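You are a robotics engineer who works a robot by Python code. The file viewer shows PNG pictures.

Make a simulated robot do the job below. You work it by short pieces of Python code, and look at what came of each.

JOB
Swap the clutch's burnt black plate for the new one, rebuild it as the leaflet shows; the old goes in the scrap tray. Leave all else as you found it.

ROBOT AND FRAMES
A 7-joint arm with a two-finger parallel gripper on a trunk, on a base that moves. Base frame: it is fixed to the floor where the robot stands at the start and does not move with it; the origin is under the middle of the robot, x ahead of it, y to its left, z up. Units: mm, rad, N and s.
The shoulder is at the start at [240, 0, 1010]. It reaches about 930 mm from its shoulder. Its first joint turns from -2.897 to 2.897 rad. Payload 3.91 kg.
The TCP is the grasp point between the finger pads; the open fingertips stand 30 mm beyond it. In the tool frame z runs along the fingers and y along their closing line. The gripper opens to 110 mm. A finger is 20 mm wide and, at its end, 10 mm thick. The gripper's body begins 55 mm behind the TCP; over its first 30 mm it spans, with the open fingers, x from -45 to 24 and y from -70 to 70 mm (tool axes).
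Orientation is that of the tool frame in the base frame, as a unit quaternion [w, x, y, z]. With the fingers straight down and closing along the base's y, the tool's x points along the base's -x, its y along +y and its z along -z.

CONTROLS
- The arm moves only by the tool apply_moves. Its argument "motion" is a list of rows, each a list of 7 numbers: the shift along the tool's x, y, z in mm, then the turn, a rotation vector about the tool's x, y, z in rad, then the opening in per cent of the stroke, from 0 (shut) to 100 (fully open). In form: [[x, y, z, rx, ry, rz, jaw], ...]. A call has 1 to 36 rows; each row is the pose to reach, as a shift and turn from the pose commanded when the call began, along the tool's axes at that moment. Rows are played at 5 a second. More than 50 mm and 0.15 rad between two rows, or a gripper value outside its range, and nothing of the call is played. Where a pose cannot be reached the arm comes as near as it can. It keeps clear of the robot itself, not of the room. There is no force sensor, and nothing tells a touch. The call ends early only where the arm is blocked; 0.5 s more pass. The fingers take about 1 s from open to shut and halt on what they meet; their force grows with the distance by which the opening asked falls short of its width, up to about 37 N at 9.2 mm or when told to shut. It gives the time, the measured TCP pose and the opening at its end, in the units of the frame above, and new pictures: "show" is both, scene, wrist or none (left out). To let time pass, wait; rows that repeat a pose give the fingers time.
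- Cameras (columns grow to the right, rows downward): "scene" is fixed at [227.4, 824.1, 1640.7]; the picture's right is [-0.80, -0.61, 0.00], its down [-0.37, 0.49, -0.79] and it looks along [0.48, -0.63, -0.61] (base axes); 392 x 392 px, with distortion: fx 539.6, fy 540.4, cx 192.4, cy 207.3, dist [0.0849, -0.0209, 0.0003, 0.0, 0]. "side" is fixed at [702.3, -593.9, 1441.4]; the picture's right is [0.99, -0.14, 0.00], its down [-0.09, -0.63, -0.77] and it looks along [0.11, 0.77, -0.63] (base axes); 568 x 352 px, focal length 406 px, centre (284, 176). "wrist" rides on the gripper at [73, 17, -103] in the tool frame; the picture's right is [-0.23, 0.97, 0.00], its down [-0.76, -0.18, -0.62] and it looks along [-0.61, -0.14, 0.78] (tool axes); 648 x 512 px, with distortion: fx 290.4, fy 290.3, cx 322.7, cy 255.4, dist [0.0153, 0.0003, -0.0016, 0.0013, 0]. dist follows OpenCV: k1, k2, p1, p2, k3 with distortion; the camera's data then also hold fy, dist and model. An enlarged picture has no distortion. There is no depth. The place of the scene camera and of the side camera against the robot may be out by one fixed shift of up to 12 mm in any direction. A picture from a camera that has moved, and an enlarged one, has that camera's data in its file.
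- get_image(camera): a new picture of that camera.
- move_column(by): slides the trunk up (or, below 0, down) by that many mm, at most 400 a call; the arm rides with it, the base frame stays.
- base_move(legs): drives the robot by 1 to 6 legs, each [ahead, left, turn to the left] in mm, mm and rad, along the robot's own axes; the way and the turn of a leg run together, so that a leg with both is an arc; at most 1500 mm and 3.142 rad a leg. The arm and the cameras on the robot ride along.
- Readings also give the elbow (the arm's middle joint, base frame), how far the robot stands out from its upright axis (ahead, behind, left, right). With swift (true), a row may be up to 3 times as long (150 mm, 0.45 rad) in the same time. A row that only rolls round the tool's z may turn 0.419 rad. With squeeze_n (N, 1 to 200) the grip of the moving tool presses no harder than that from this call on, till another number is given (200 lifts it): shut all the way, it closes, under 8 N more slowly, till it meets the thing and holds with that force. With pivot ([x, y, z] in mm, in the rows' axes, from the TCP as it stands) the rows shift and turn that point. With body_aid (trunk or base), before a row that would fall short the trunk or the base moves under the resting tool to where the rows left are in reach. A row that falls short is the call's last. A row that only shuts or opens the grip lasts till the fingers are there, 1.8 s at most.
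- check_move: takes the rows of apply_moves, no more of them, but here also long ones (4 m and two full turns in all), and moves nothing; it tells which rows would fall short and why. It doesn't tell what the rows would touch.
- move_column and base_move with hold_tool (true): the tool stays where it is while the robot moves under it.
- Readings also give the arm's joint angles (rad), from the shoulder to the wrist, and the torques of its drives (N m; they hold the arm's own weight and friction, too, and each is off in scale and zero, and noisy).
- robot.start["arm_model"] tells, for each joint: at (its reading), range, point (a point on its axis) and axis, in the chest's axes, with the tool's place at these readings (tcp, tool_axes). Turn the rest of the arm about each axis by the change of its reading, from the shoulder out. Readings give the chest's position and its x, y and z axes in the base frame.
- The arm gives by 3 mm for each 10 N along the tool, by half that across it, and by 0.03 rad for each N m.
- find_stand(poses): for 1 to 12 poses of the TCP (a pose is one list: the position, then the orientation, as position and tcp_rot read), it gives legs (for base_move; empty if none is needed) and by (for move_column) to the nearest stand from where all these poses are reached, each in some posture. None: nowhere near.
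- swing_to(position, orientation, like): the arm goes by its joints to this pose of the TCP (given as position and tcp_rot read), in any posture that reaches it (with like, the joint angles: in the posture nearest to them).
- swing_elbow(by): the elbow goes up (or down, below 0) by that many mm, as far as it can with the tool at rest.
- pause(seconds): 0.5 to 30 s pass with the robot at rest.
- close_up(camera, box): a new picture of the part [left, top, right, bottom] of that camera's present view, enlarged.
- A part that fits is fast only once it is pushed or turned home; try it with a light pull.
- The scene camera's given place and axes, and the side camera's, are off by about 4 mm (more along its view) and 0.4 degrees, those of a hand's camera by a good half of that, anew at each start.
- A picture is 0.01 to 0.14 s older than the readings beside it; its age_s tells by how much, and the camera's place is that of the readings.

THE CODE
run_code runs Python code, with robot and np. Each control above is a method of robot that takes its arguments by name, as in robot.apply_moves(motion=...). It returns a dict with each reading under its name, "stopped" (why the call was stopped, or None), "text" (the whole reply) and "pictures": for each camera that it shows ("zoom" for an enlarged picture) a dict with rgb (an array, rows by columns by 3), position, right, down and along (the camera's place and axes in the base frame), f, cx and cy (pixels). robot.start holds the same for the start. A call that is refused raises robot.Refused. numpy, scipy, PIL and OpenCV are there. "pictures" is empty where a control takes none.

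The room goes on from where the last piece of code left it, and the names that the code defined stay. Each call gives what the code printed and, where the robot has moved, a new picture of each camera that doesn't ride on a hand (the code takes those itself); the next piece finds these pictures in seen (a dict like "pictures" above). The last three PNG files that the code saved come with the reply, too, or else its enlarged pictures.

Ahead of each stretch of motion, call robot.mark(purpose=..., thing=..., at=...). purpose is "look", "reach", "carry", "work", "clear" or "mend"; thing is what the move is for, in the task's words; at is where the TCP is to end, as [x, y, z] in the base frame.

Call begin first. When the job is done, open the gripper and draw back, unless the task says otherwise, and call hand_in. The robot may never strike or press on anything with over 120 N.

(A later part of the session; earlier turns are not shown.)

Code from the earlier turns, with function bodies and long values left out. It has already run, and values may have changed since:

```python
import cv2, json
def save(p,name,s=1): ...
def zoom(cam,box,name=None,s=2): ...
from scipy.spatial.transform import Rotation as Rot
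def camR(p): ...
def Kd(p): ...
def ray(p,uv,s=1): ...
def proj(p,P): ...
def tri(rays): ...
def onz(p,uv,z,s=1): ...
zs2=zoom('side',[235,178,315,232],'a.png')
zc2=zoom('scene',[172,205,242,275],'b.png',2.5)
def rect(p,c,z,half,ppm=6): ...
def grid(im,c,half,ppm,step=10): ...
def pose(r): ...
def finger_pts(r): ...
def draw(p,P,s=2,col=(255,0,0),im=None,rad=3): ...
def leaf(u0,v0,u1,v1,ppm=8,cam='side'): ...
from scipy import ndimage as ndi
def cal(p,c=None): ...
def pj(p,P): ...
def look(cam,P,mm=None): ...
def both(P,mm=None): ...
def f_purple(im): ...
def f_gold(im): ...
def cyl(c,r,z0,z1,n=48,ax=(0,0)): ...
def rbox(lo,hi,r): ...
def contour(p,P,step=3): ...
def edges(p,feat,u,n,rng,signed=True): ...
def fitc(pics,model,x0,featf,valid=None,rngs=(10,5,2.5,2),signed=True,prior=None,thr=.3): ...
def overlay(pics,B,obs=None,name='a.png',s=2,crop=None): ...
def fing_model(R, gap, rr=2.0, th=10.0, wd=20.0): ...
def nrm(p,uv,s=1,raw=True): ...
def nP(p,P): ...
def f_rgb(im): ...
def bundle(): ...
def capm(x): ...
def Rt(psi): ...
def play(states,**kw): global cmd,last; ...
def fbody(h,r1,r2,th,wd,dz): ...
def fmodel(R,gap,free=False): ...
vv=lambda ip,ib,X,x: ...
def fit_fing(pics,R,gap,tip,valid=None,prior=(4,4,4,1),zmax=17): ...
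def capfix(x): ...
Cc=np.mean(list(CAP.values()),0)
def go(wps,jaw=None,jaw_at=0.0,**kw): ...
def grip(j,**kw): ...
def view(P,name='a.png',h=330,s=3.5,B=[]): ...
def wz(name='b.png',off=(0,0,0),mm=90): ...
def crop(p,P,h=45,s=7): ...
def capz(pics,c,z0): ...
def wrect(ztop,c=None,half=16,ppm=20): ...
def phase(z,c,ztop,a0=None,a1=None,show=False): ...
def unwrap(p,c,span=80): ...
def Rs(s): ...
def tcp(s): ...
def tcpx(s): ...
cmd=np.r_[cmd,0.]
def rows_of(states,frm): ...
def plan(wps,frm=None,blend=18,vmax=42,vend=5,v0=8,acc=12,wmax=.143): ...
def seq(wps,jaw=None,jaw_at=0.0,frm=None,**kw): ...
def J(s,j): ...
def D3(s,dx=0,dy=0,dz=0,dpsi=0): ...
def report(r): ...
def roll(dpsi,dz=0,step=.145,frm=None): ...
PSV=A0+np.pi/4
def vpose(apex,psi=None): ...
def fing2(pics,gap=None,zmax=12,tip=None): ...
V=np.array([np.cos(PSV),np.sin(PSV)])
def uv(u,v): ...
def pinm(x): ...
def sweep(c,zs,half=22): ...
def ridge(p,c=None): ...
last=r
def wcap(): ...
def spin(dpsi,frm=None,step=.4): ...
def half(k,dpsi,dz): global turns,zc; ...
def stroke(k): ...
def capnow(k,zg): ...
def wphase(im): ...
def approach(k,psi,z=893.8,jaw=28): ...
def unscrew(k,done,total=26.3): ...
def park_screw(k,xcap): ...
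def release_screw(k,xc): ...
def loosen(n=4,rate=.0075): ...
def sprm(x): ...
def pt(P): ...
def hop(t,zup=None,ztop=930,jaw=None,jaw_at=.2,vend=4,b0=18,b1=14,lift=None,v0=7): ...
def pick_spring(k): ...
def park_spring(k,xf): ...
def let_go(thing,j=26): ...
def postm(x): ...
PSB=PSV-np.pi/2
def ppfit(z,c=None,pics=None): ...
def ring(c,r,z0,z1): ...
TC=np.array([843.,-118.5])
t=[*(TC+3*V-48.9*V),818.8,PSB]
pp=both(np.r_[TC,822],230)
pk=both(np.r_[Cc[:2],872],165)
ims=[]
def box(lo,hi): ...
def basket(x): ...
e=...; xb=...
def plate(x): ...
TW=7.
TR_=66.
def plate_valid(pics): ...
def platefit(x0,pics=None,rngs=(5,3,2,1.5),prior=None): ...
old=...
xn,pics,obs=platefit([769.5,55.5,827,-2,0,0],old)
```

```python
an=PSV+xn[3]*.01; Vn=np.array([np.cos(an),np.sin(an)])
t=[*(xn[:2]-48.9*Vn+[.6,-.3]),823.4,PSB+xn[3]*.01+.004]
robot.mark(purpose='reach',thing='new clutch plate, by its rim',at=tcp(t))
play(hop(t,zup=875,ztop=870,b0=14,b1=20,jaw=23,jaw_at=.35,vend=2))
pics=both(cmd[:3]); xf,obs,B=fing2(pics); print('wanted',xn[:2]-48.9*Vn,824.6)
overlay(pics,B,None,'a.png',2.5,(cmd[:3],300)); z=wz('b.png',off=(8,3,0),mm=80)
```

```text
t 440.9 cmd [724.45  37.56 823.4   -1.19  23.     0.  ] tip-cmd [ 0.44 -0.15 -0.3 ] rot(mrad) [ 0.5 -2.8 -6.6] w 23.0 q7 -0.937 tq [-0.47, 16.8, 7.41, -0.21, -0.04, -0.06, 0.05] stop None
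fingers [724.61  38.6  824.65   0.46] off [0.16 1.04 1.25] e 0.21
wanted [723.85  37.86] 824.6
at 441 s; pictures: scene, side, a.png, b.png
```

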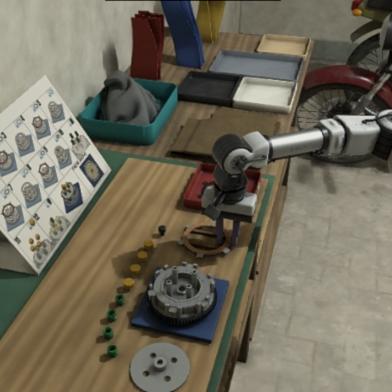

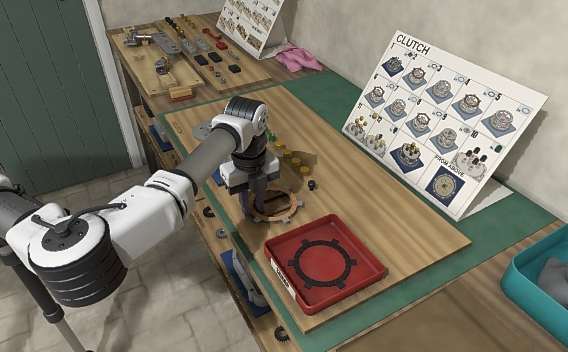

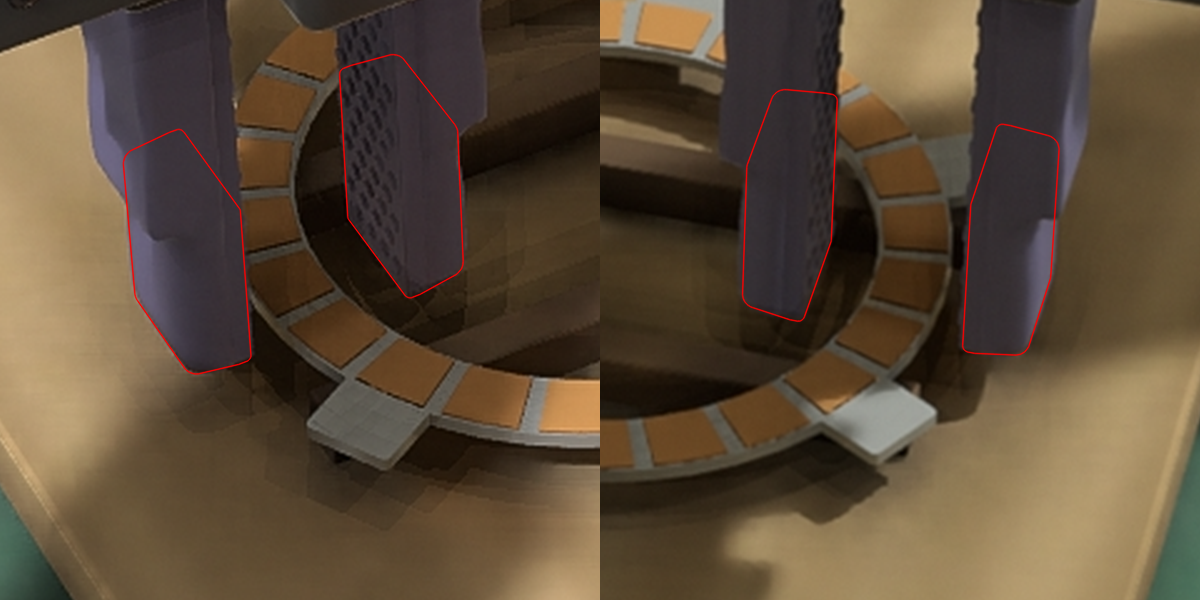

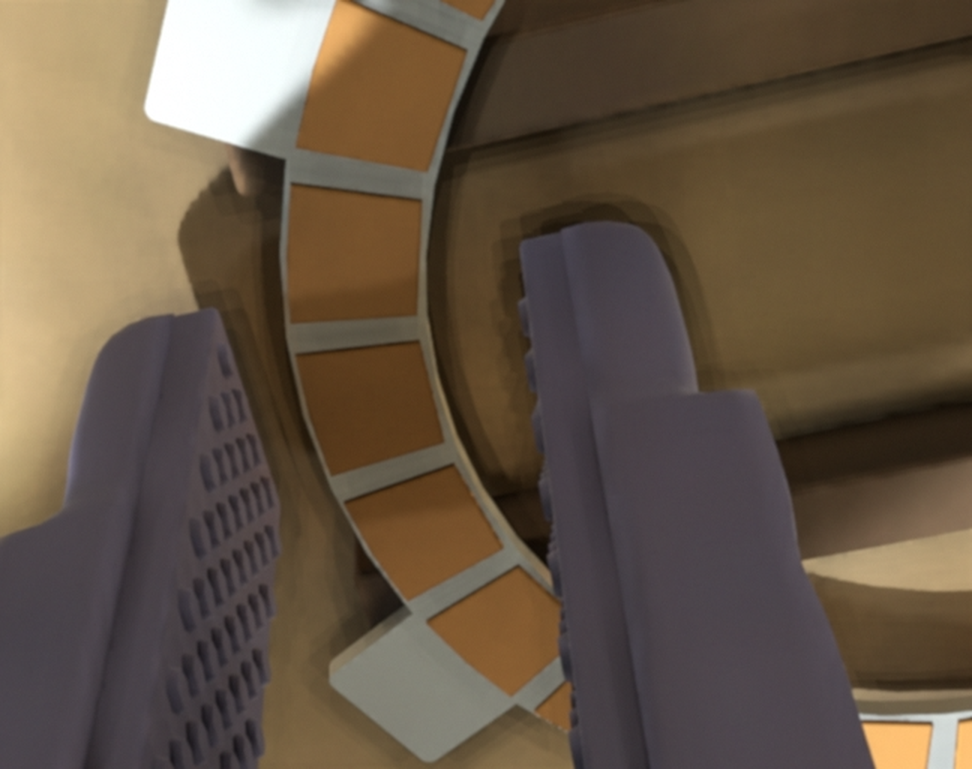

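```python
play([J(cmd,0)]); assert 8<last['gripper_width']<14
xg,pics,obs=platefit(xn); xf,_,B=fing2(both(cmd[:3]))
rel=xg[:3]-xf[:3]; print('ring centre from tips',rel)
dy=(xb[3]-xg[3])*.01; BC=np.array([696.72,240.9])
relr=Rot.from_rotvec([0,0,dy]).apply(rel)
t=[*(BC-relr[:2]-[0,.2]),878.5,cmd[3]+dy]
robot.mark(purpose='carry',thing='new clutch plate, into the basket',at=tcp([*t[:2],869,t[3]]))
play(hop(t,zup=915,ztop=915,b0=30,b1=10,vend=2,v0=5))
xf,_,B=fing2(both(cmd[:3]))
xh,pics,obs=platefit([*(xf[:3]+relr),xb[3],0,0]); print('off',xh[:2]-BC,xh[3]-xb[3])
overlay(pics,plate(xh),obs,'a.png',2.0,(xh[:3],380)); z=wz('b.png',off=(8,3,0),mm=120)
```

```text
t 441.7 cmd [724.45  37.56 823.4   -1.19   0.     0.  ] tip-cmd [-0.96  0.65  0.  ] rot(mrad) [ 0.5 -2.8 -6.6] w 11.0 q7 -0.937 tq [-0.55, 17.14, 7.68, -0.73, 0.07, 0.03, 0.06] stop None
ring [769.95  55.99 827.65  -0.04  -0.05  -0.21] e 0.28
fingers [723.94  38.06 824.26   0.64] off [-0.51  0.5   0.86] e 0.25
ring centre from tips [46.02 17.92  3.4 ]
t 444.4 cmd [650.78 222.57 878.5   -1.19   0.     0.  ] tip-cmd [ 0.23  1.55 -1.3 ] rot(mrad) [-2.8 -0.5 -1.1] w 8.1 q7 -0.513 tq [0.17, 16.39, 7.51, -1.07, -0.05, -0.04, 0.03] stop None
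fingers [650.78 222.31 878.6    0.4 ] off [-0.   -0.26  0.1 ] e 0.30
ring [696.3  242.01 879.84   1.52   0.64   0.  ] e 0.37
off [-0.42  1.11] 1.1049106052256814
at 444 s; pictures: scene, side, a.png, b.png
```

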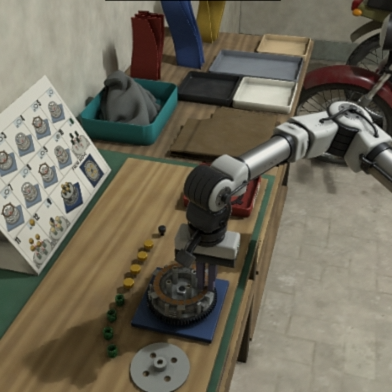

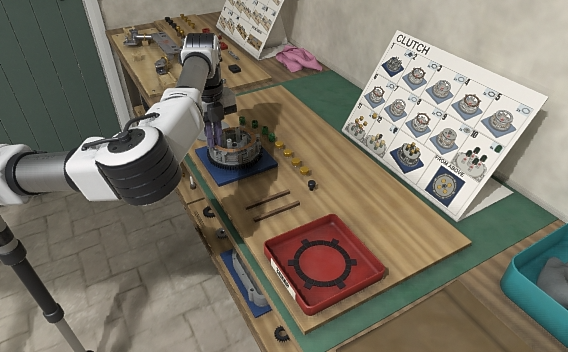

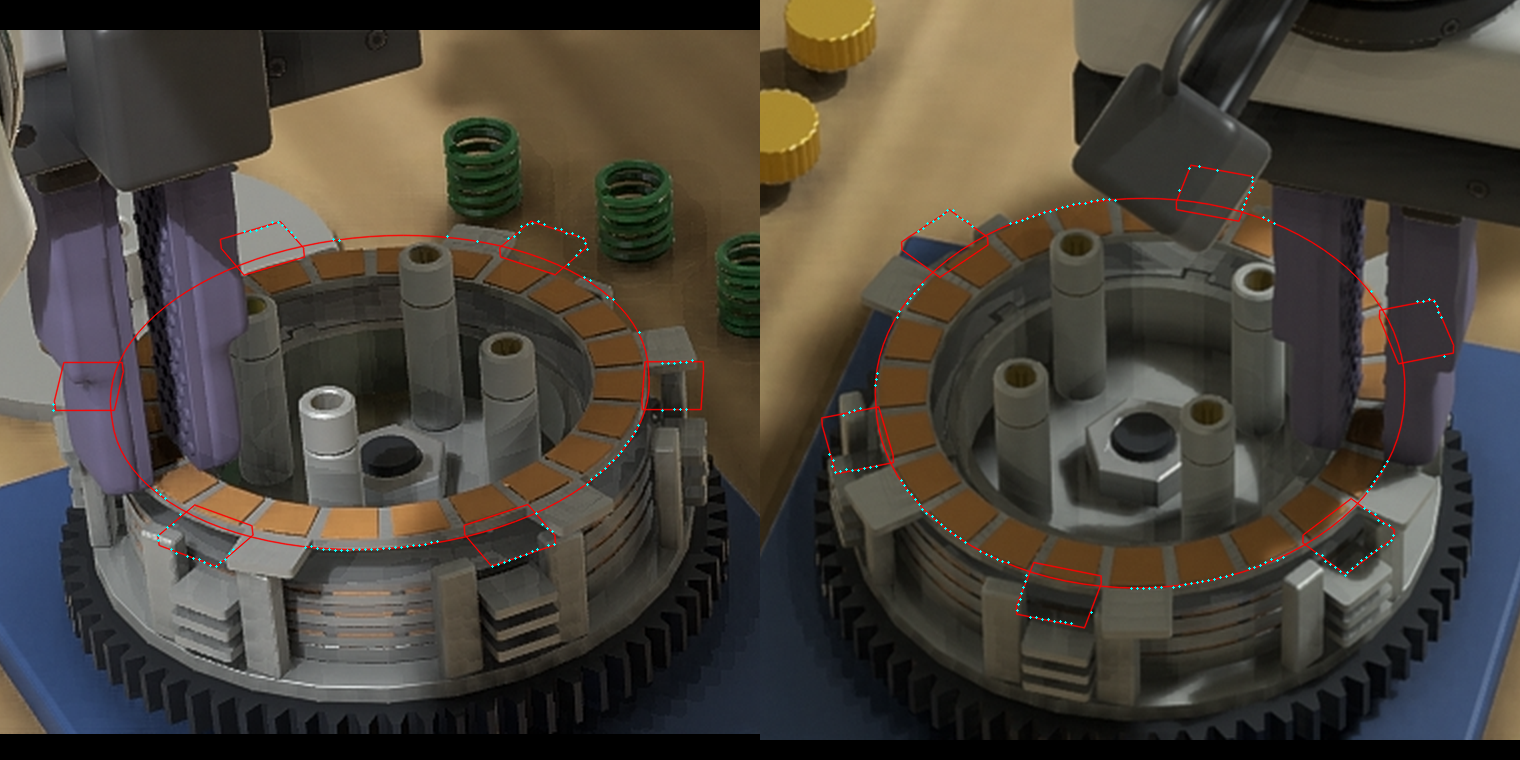

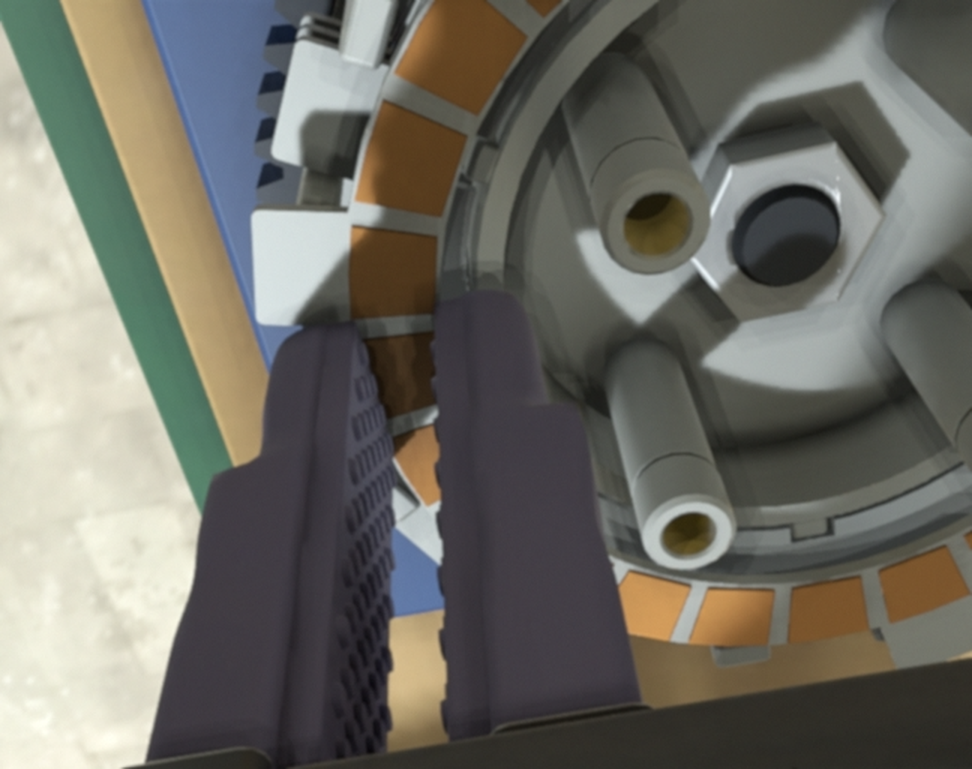

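```python
best=None
for yaw in(18,22,26):
    for z_ in(879,881):
        x,obs,e=fitc(pics,plate,[696.5,241.5,z_,yaw,0,0],f_rgb,plate_valid(pics),rngs=(8,5,3,2,1.5),signed=False,thr=.25)
        n=sum(len(o[2]) for o in obs); print(x,round(e,3),n)
        if best is None or e<best[2]: best=(x,obs,e)
xh=best[0]; overlay(pics,plate(xh),best[1],'a.png',2.0,(xh[:3],380)); z=wz('b.png',off=(0,0,0),mm=45)
print(robot.get_image(camera='side')['text'])
```

```text
[695.99 241.95 878.49  20.84  -2.05  -0.76] 0.34 333
[696.03 241.91 878.5   18.71  -2.08  -1.03] 0.323 345
[695.79 241.79 878.55  26.81  -2.37  -0.2 ] 0.282 374
[695.78 241.76 878.56  26.8   -2.38  -0.24] 0.293 376
[695.78 241.77 878.56  26.79  -2.37  -0.23] 0.325 376
[695.79 241.76 878.56  26.81  -2.38  -0.25] 0.301 377
taken
at 444 s; pictures: a.png, b.png
```

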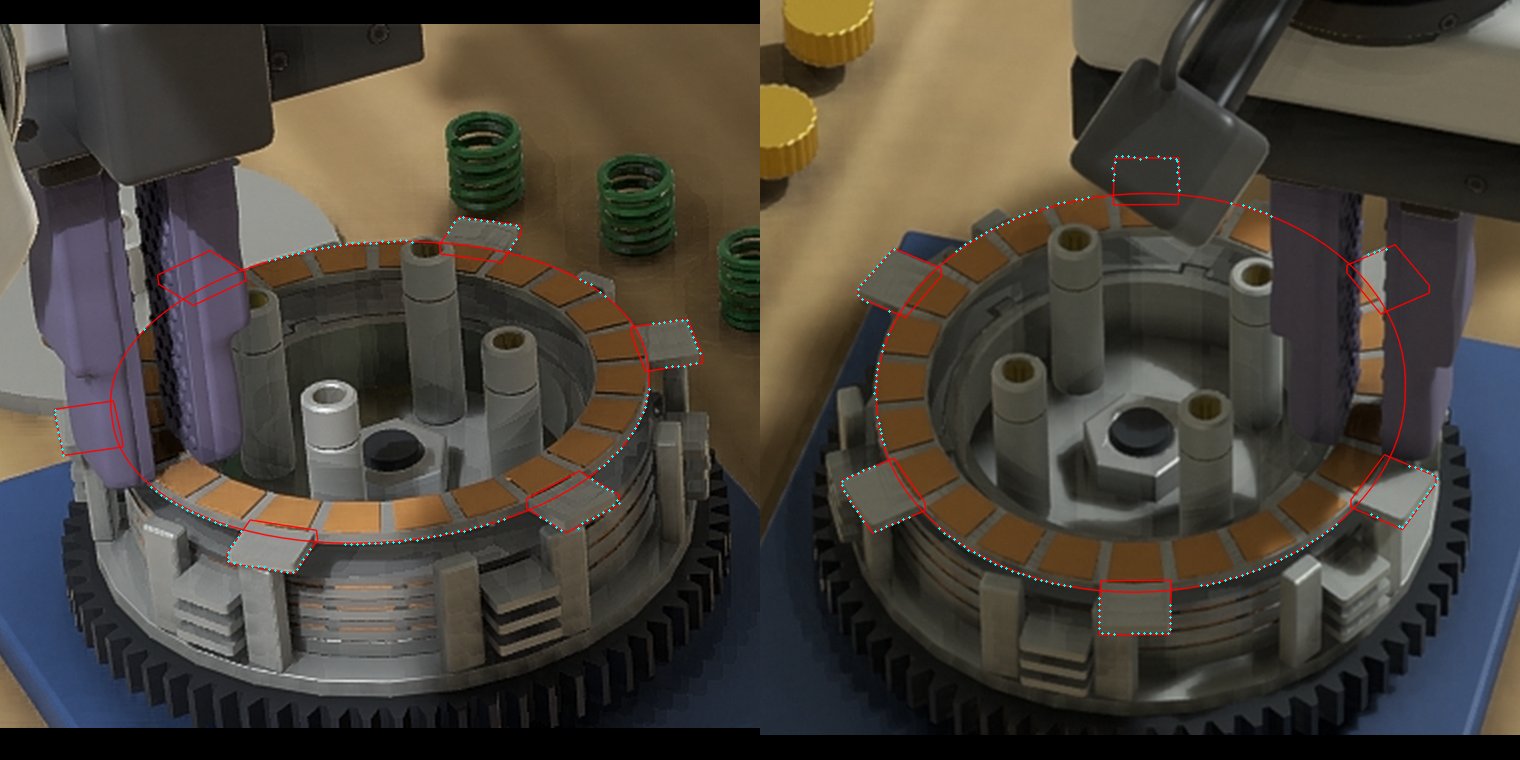

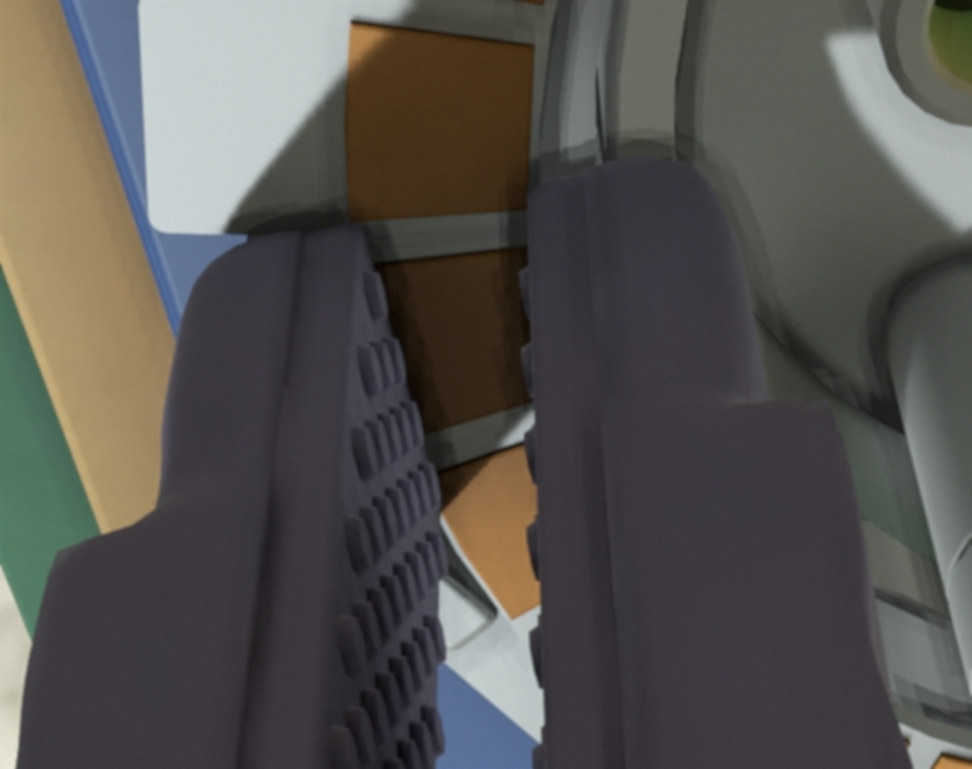

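```python
def about(s,c,dpsi,shift):
    s=np.array(s,float); s[:2]=c+shift+Rot.from_rotvec([0,0,dpsi]).apply(np.r_[s[:2]-c,0])[:2]; s[3]+=dpsi; return s
dy=(xb[3]-xh[3])*.01; sh=BC-xh[:2]
st=[about(cmd,xh[:2],dy*f,sh*f) for f in(.1,.28,.5,.72,.9,1)]
robot.mark(purpose='mend',thing='new clutch plate, turned so its tabs meet the slots',at=tcp(st[-1]))
play(st)
xf,_,B=fing2(both(cmd[:3]))
xh,pics,obs=platefit([*BC,878,xb[3],-2,0],rngs=(8,5,3,2,1.5)); print('off',xh[:2]-BC,xh[3]-xb[3])
overlay(pics,plate(xh),None,'a.png',2.0,(xh[:3],380)); z=wz('b.png',off=(8,3,0),mm=120)
```

```text
t 445.9 cmd [648.26 234.09 878.5   -1.45   0.     0.  ] tip-cmd [ 0.69  0.39 -0.1 ] rot(mrad) [-4.2 -1.7  3.5] w 0.0 q7 -0.239 tq [-0.65, 16.83, 6.96, -1.56, 0.09, -0.05, 0.05] stop None
fingers [648.44 233.49 879.85  -1.02] off [ 0.18 -0.59  1.35] e 0.23
ring [698.25 241.38 877.33   2.86  -0.28  -0.25] e 0.30
off [1.53 0.48] 2.4498629364443665
at 446 s; pictures: scene, side, a.png, b.png
```

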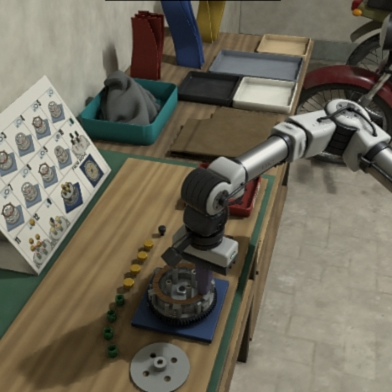

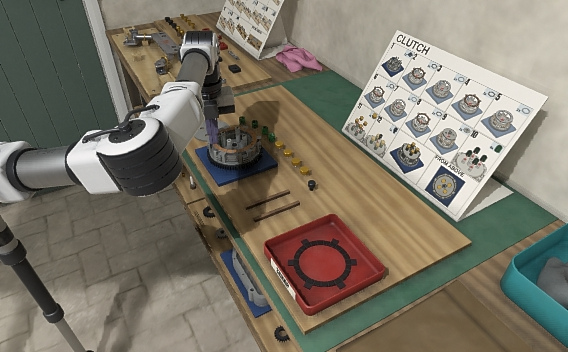

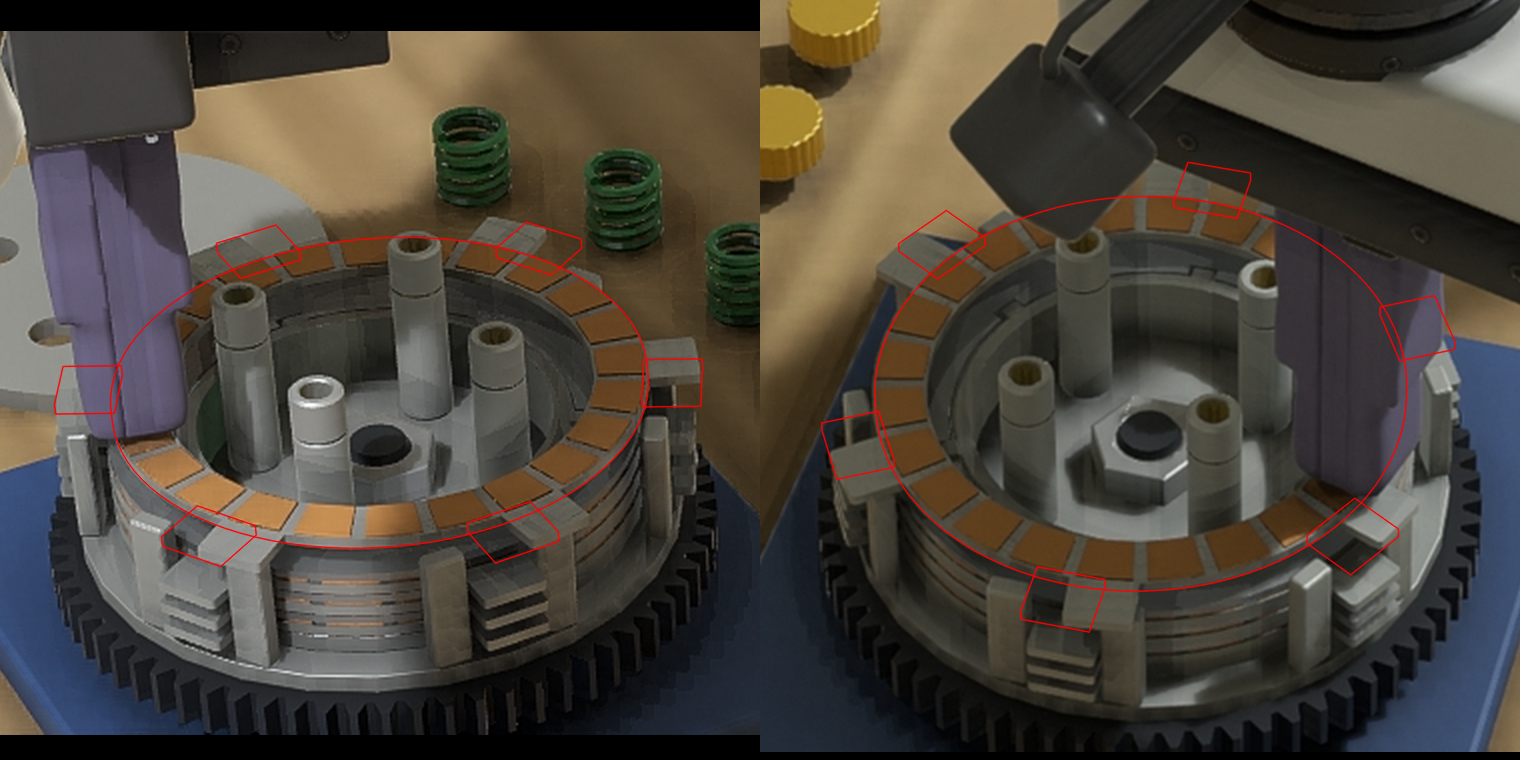

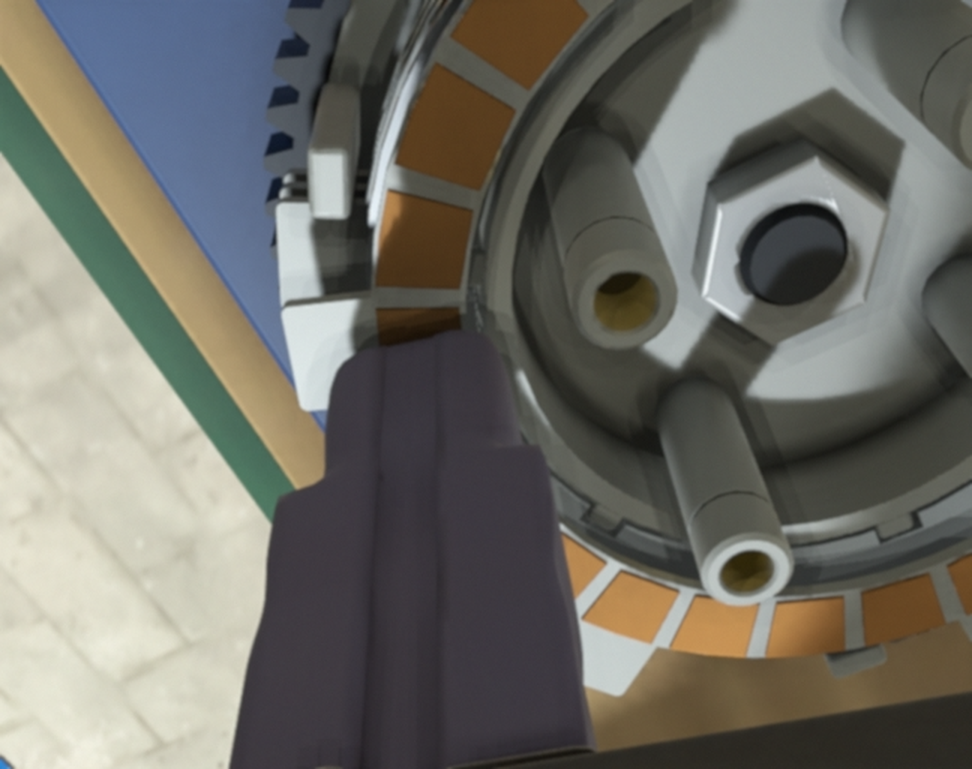

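```python
best=None
for yaw in(13,17,21):
    x,obs,e=fitc(pics,plate,[698,241.4,877.3,yaw,0,0],f_rgb,plate_valid(pics),rngs=(8,5,3,2,1.5),signed=False,thr=.25)
    print(x,round(e,3),sum(len(o[2]) for o in obs))
    if best is None or e<best[2]: best=(x,obs,e)
xh=best[0]; overlay(pics,plate(xh),best[1],'a.png',2.0,(xh[:3],380))
```

```text
[698.24 241.36 877.4   15.6   -0.22  -0.18] 0.278 374
[698.23 241.36 877.39  15.61  -0.23  -0.17] 0.274 374
[698.23 241.36 877.4   15.6   -0.21  -0.19] 0.269 374
at 446 s; pictures: a.png
```

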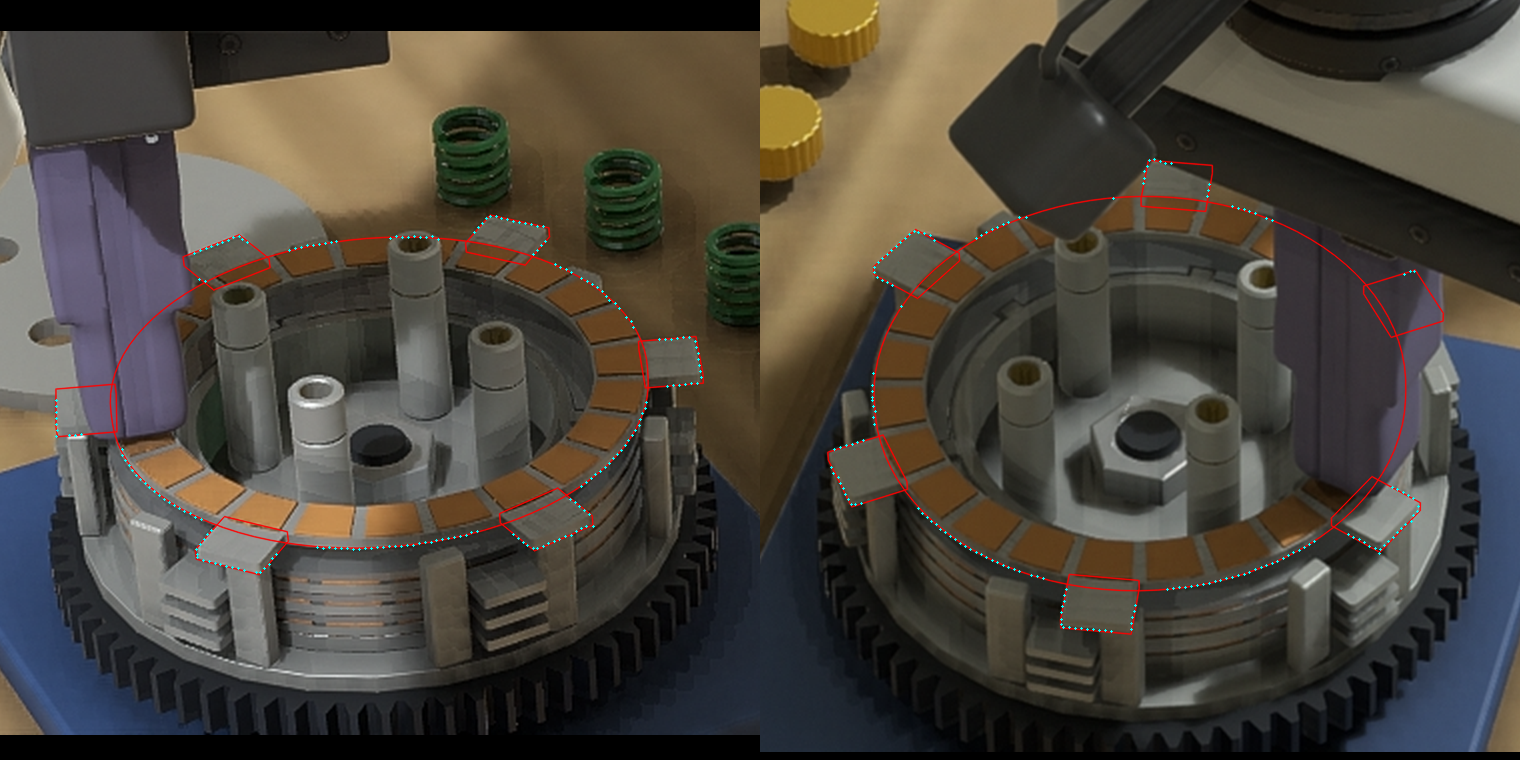

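```python
ps=PSB+xh[3]*.01+.003
t=[xh[0]-.3,xh[1],871.0,ps]
robot.mark(purpose='mend',thing='new clutch plate, gripped from inside its bore',at=tcp(t))
st=seq([[*cmd[:2],908,cmd[3]],[*t[:2],903,ps]],blend=8,vmax=20,acc=8,vend=4)
i=[k for k,s in enumerate(st) if s[2]>899][0]
st=st[:i]+[J(s,56) for s in st[i:]]
play(st); assert last['gripper_width']>52
play(seq([t],vend=2,vmax=14))
pics=both(np.r_[Cc[:2],877],165); xf,_,B=fing2(pics)
overlay(pics,B,None,'a.png',2.0,(xh[:3],380)); z=wz('b.png',mm=140)
```

```text
t 447.5 cmd [697.93 241.36 903.    -1.04  56.     0.  ] tip-cmd [-1.09 -1.81 -0.7 ] rot(mrad) [-1.5  5.5 -1.8] w 56.2 q7 -0.775 tq [-0.5, 17.66, 7.33, -1.1, -0.06, -0.06, 0.05] stop None
t 448.6 cmd [697.93 241.36 871.    -1.04  56.     0.  ] tip-cmd [-1.24  0.76 -0.9 ] rot(mrad) [-2.5  3.7 -3.5] w 56.2 q7 -0.766 tq [-0.65, 17.95, 7.7, -1.26, 0.04, -0.02, 0.03] stop None
fingers [698.01 240.46 872.49   0.5 ] off [ 0.08 -0.9   1.49] e 0.21
at 449 s; pictures: scene, side, a.png, b.png
```

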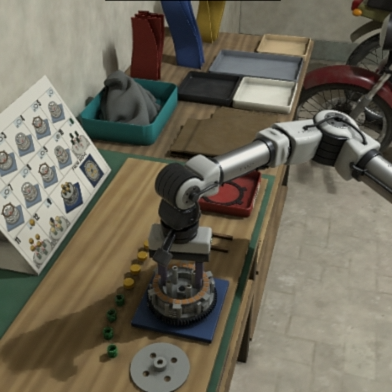

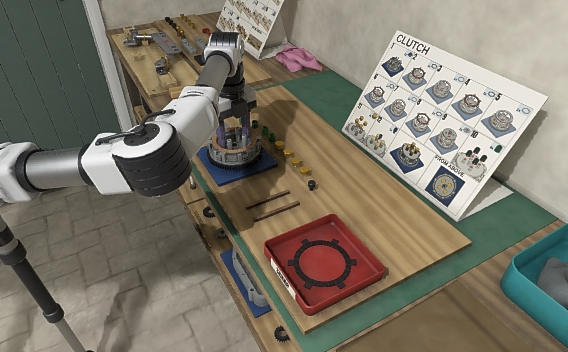

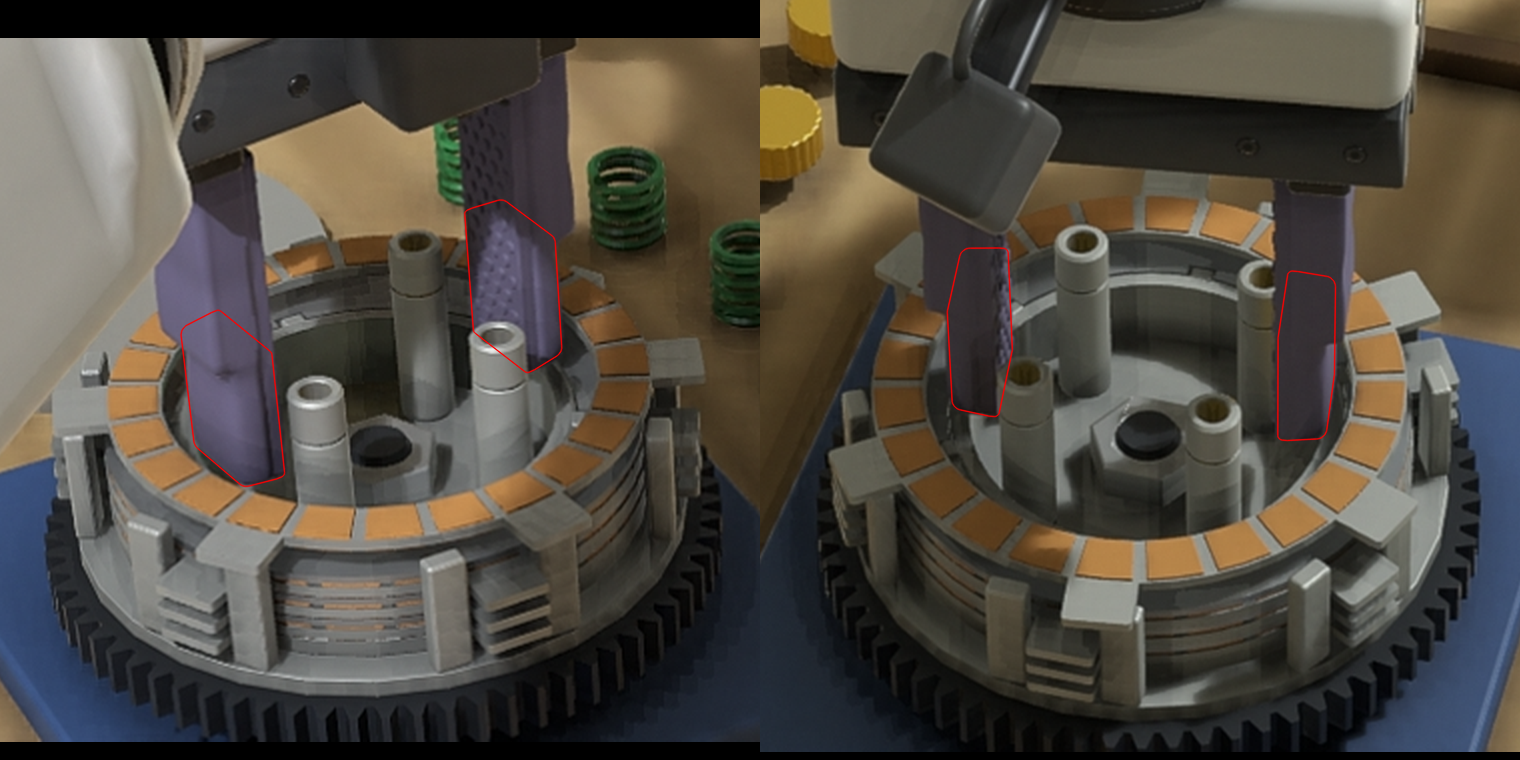

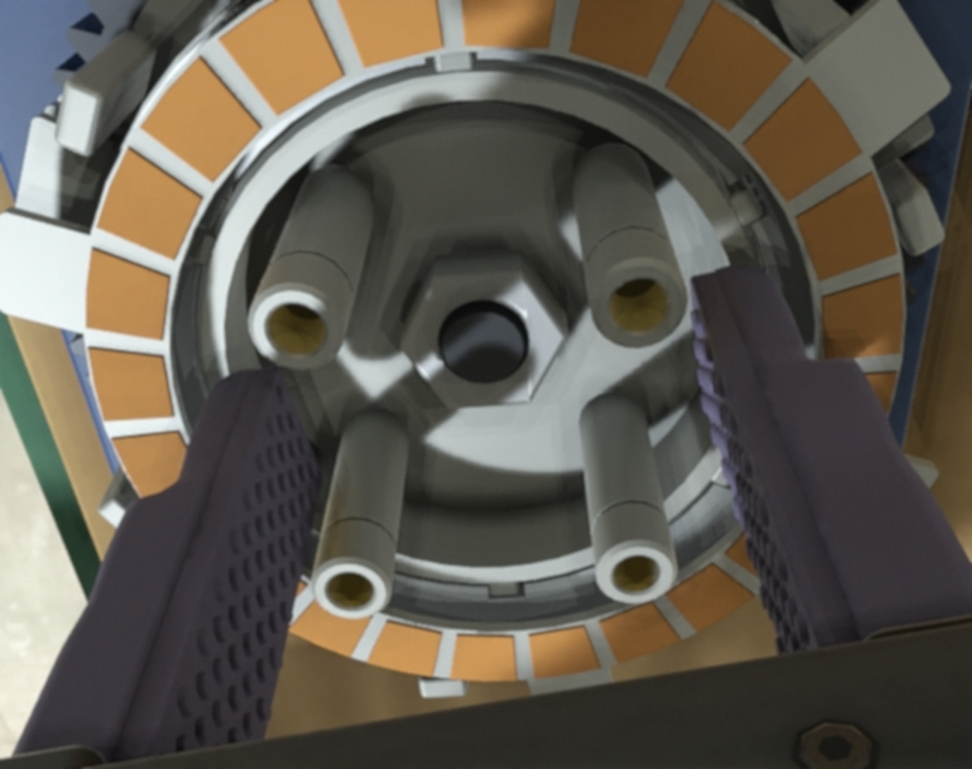

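```python
play([J(cmd,70)])
xh,pics,obs=platefit(xh); print(last['gripper_width'])
assert last['gripper_width']<69.3
dy=(xb[3]-xh[3])*.01; sh=BC-xh[:2]
st=[D3(cmd,dz=2)]+[D3(about(cmd,xh[:2],dy*f,sh*f),dz=2.5) for f in(.25,.65,1)]
robot.mark(purpose='mend',thing='new clutch plate, turned so its tabs meet the slots',at=tcp(st[-1]))
play(st)
xh,pics,obs=platefit([*BC,878.8,xb[3],0,0],rngs=(8,5,3,2,1.5)); print('off',xh[:2]-BC,xh[3]-xb[3]); xf,_,B=fing2(pics)
overlay(pics,plate(xh),None,'a.png',2.0,(xh[:3],380)); z=wz('b.png',mm=160)
```

```text
t 449.4 cmd [697.93 241.36 871.    -1.04  70.     0.  ] tip-cmd [-1.74  0.46 -0.7 ] rot(mrad) [-2.5  3.7 -3.5] w 67.3 q7 -0.764 tq [0.04, 17.81, 7.52, -0.95, -0.04, -0.06, 0.05] stop None
ring [697.59 240.73 878.22  15.73   1.07   1.18] e 0.36
67.3
t 450.5 cmd [697.15 241.47 873.5   -1.19  70.     0.  ] tip-cmd [0.69 0.2  0.1 ] rot(mrad) [-1.1  5.6  1.5] w 67.3 q7 -0.618 tq [-0.22, 18.48, 7.69, -1.14, 0.12, -0.09, 0.01] stop None
ring [697.09 241.68 879.37   1.91  -0.2   -0.35] e 0.27
off [0.37 0.78] 1.494861410079734
fingers [697.11 241.3  874.79   0.17] off [-0.03 -0.17  1.29] e 0.29
at 450 s; pictures: scene, side, a.png, b.png
```

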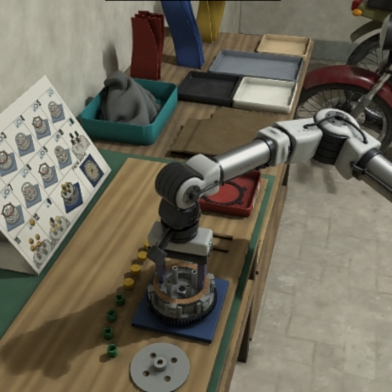

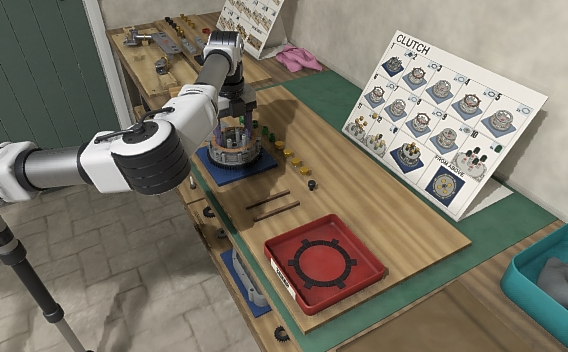

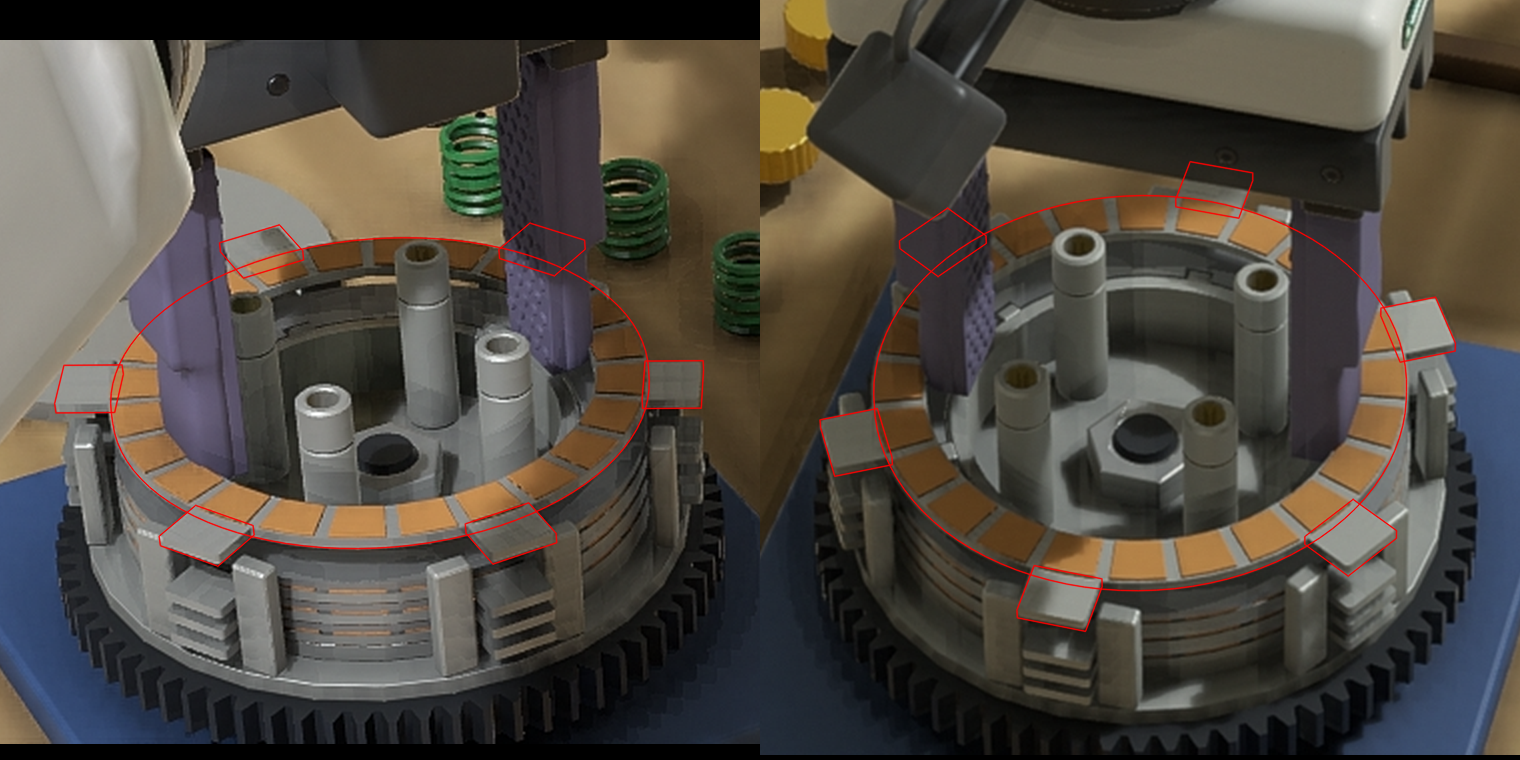

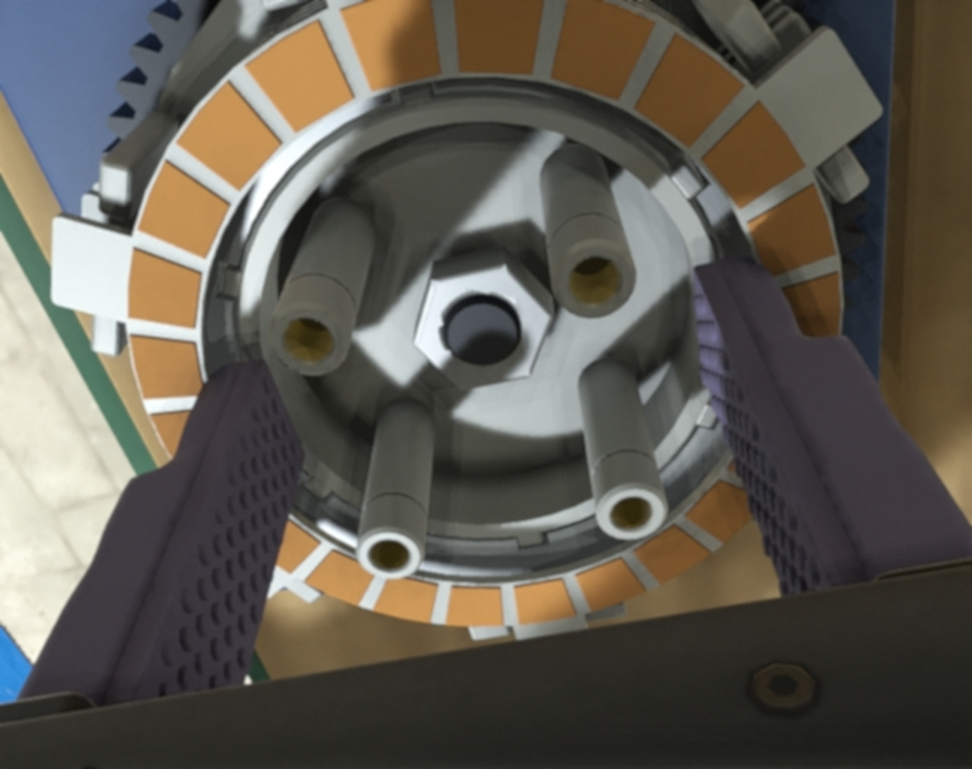

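```python
a=about(cmd,xh[:2],(xb[3]-xh[3])*.01,BC-xh[:2])
st=[D3(a,dz=d) for d in(-.3,-1.5,-3,-4.5,-5.6)]
robot.mark(purpose='carry',thing='new clutch plate, into the slots',at=tcp(st[-1]))
play(st)
xh,pics,obs=platefit([*BC,874,xb[3],0,0],rngs=(8,5,3,2,1.5)); print('off',xh[:2]-BC,xh[3]-xb[3]); xf,_,B=fing2(pics)
overlay(pics,[],None,'a.png',2.0,(xh[:3],380)); z=wz('b.png',mm=160)
```

```text
t 451.6 cmd [696.77 240.69 867.9   -1.2   70.     0.  ] tip-cmd [ 0.25 -0.21  3.4 ] rot(mrad) [-0.5  2.8 -5.2] w 67.3 q7 -0.597 tq [0.54, 15.06, 3.86, -1.01, -0.23, 0.3, -0.02] stop None
ring [696.21 241.39 877.59  -1.24  -0.22  -0.42] e 0.28
off [-0.51  0.49] -1.6500231370936667
fingers [696.32 241.13 872.56   0.17] off [-0.45  0.44  4.66] e 0.21
at 452 s; pictures: scene, side, a.png, b.png
```

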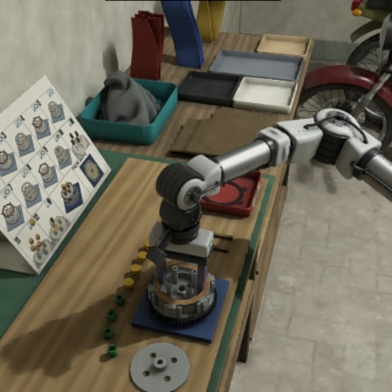

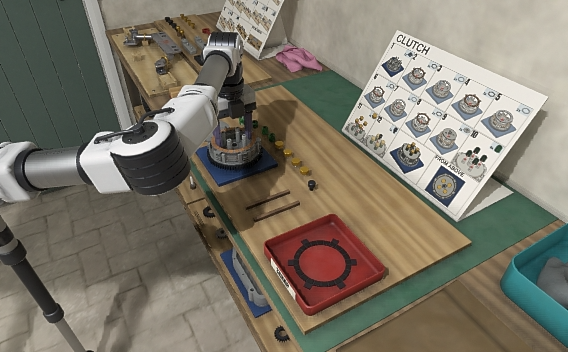

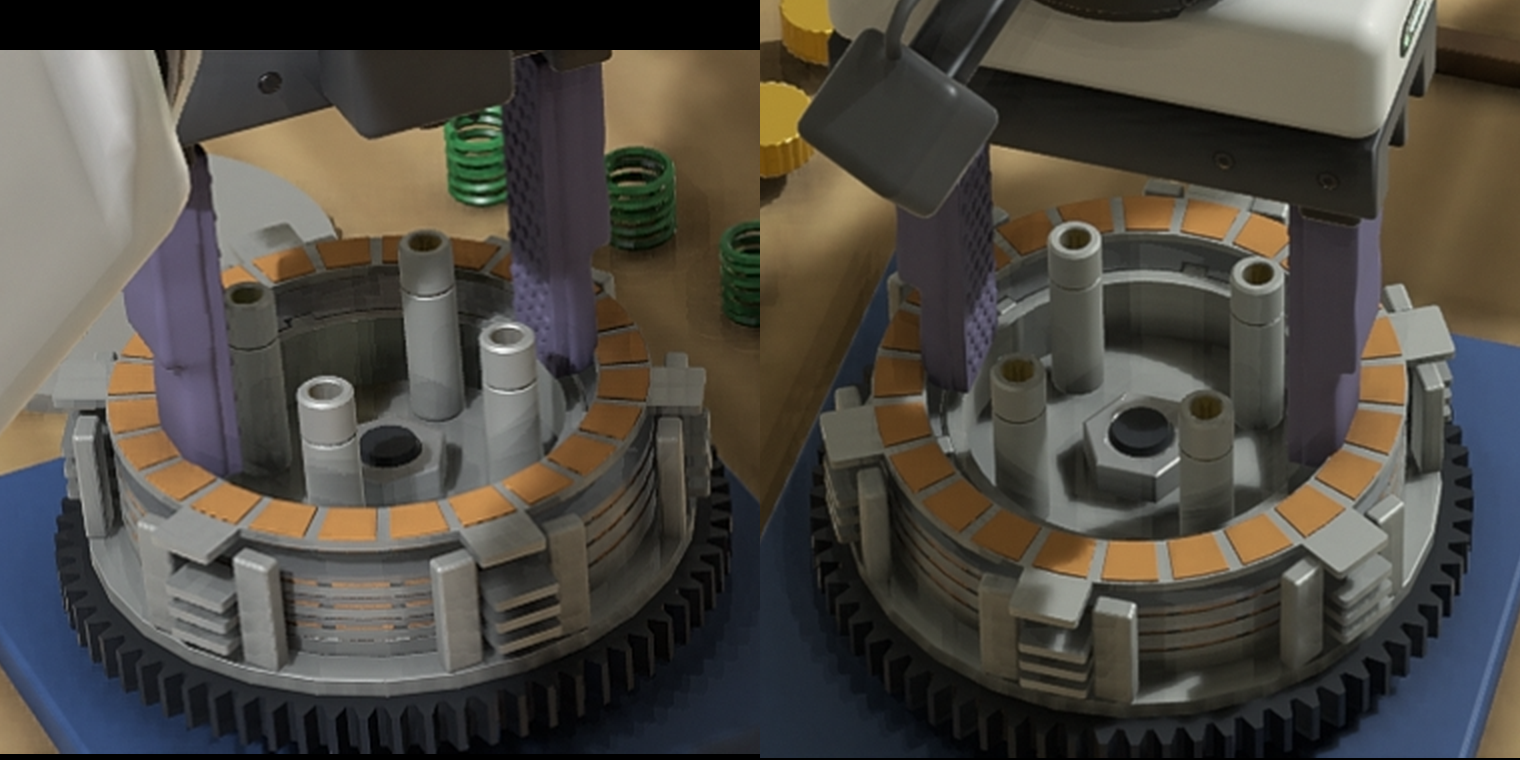

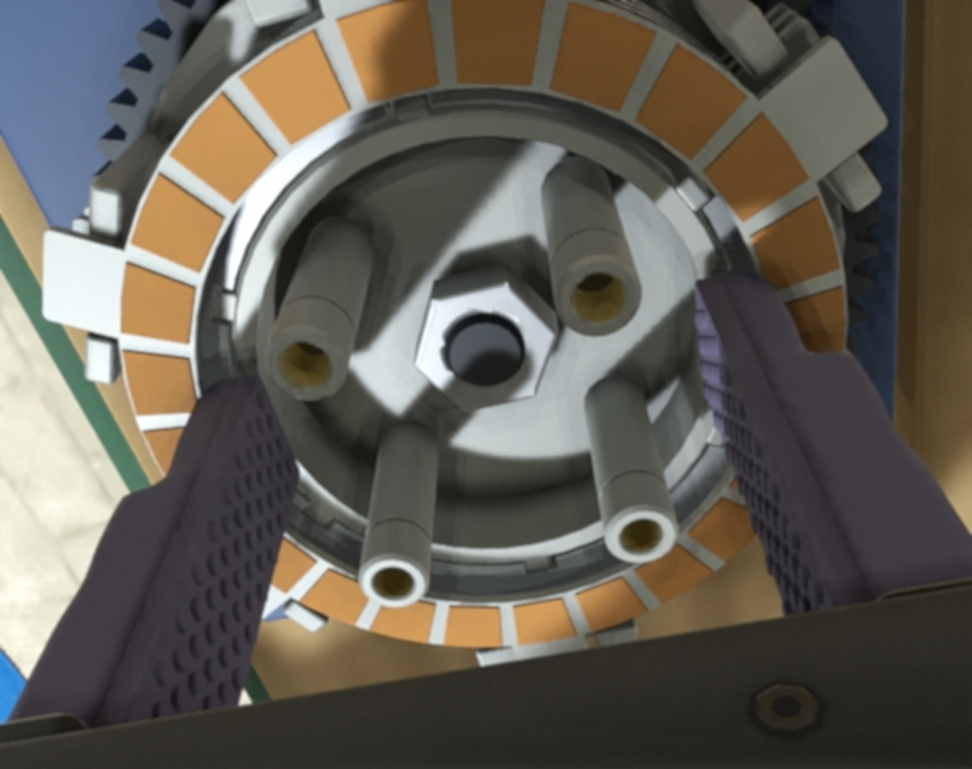

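```python
a=about(cmd,xh[:2],.012,(BC-xh[:2])*.9); a[2]=872.2
robot.mark(purpose='mend',thing='new clutch plate, tabs into the slots',at=tcp(a))
play([D3(cmd,dz=3.5),a,a])
xh,pics,obs=platefit([*BC,877.6,xb[3],0,0],rngs=(8,5,3,2,1.5)); print('off',xh[:2]-BC,xh[3]-xb[3]); xf,_,B=fing2(pics)
if np.linalg.norm(xh[:2]-BC)<.6 and abs(xh[3]-xb[3])<.9:
    play([D3(cmd,dz=d) for d in(-1.3,-2.7,-4)])
    xh,pics,obs=platefit([*BC,874.5,xb[3],0,0],rngs=(8,5,3,2,1.5)); print('off',xh[:2]-BC,xh[3]-xb[3]); xf,_,B=fing2(pics)
overlay(pics,[],None,'a.png',2.0,(xh[:3],380)); z=wz('b.png',mm=160)
```

```text
t 452.3 cmd [697.24 240.26 872.2   -1.19  70.     0.  ] tip-cmd [-0.52  0.72 -1.6 ] rot(mrad) [-0.5  2.8 -5.5] w 67.3 q7 -0.609 tq [0.2, 17.8, 7.77, -1.2, -0.15, -0.08, 0.09] stop None
ring [696.93 239.27 878.17  -0.71  -0.15  -0.33] e 0.35
off [ 0.21 -1.63] -1.1243054768153145
fingers [696.92 240.13 872.15   0.21] off [-0.32 -0.13 -0.05] e 0.28
at 452 s; pictures: scene, side, a.png, b.png
```

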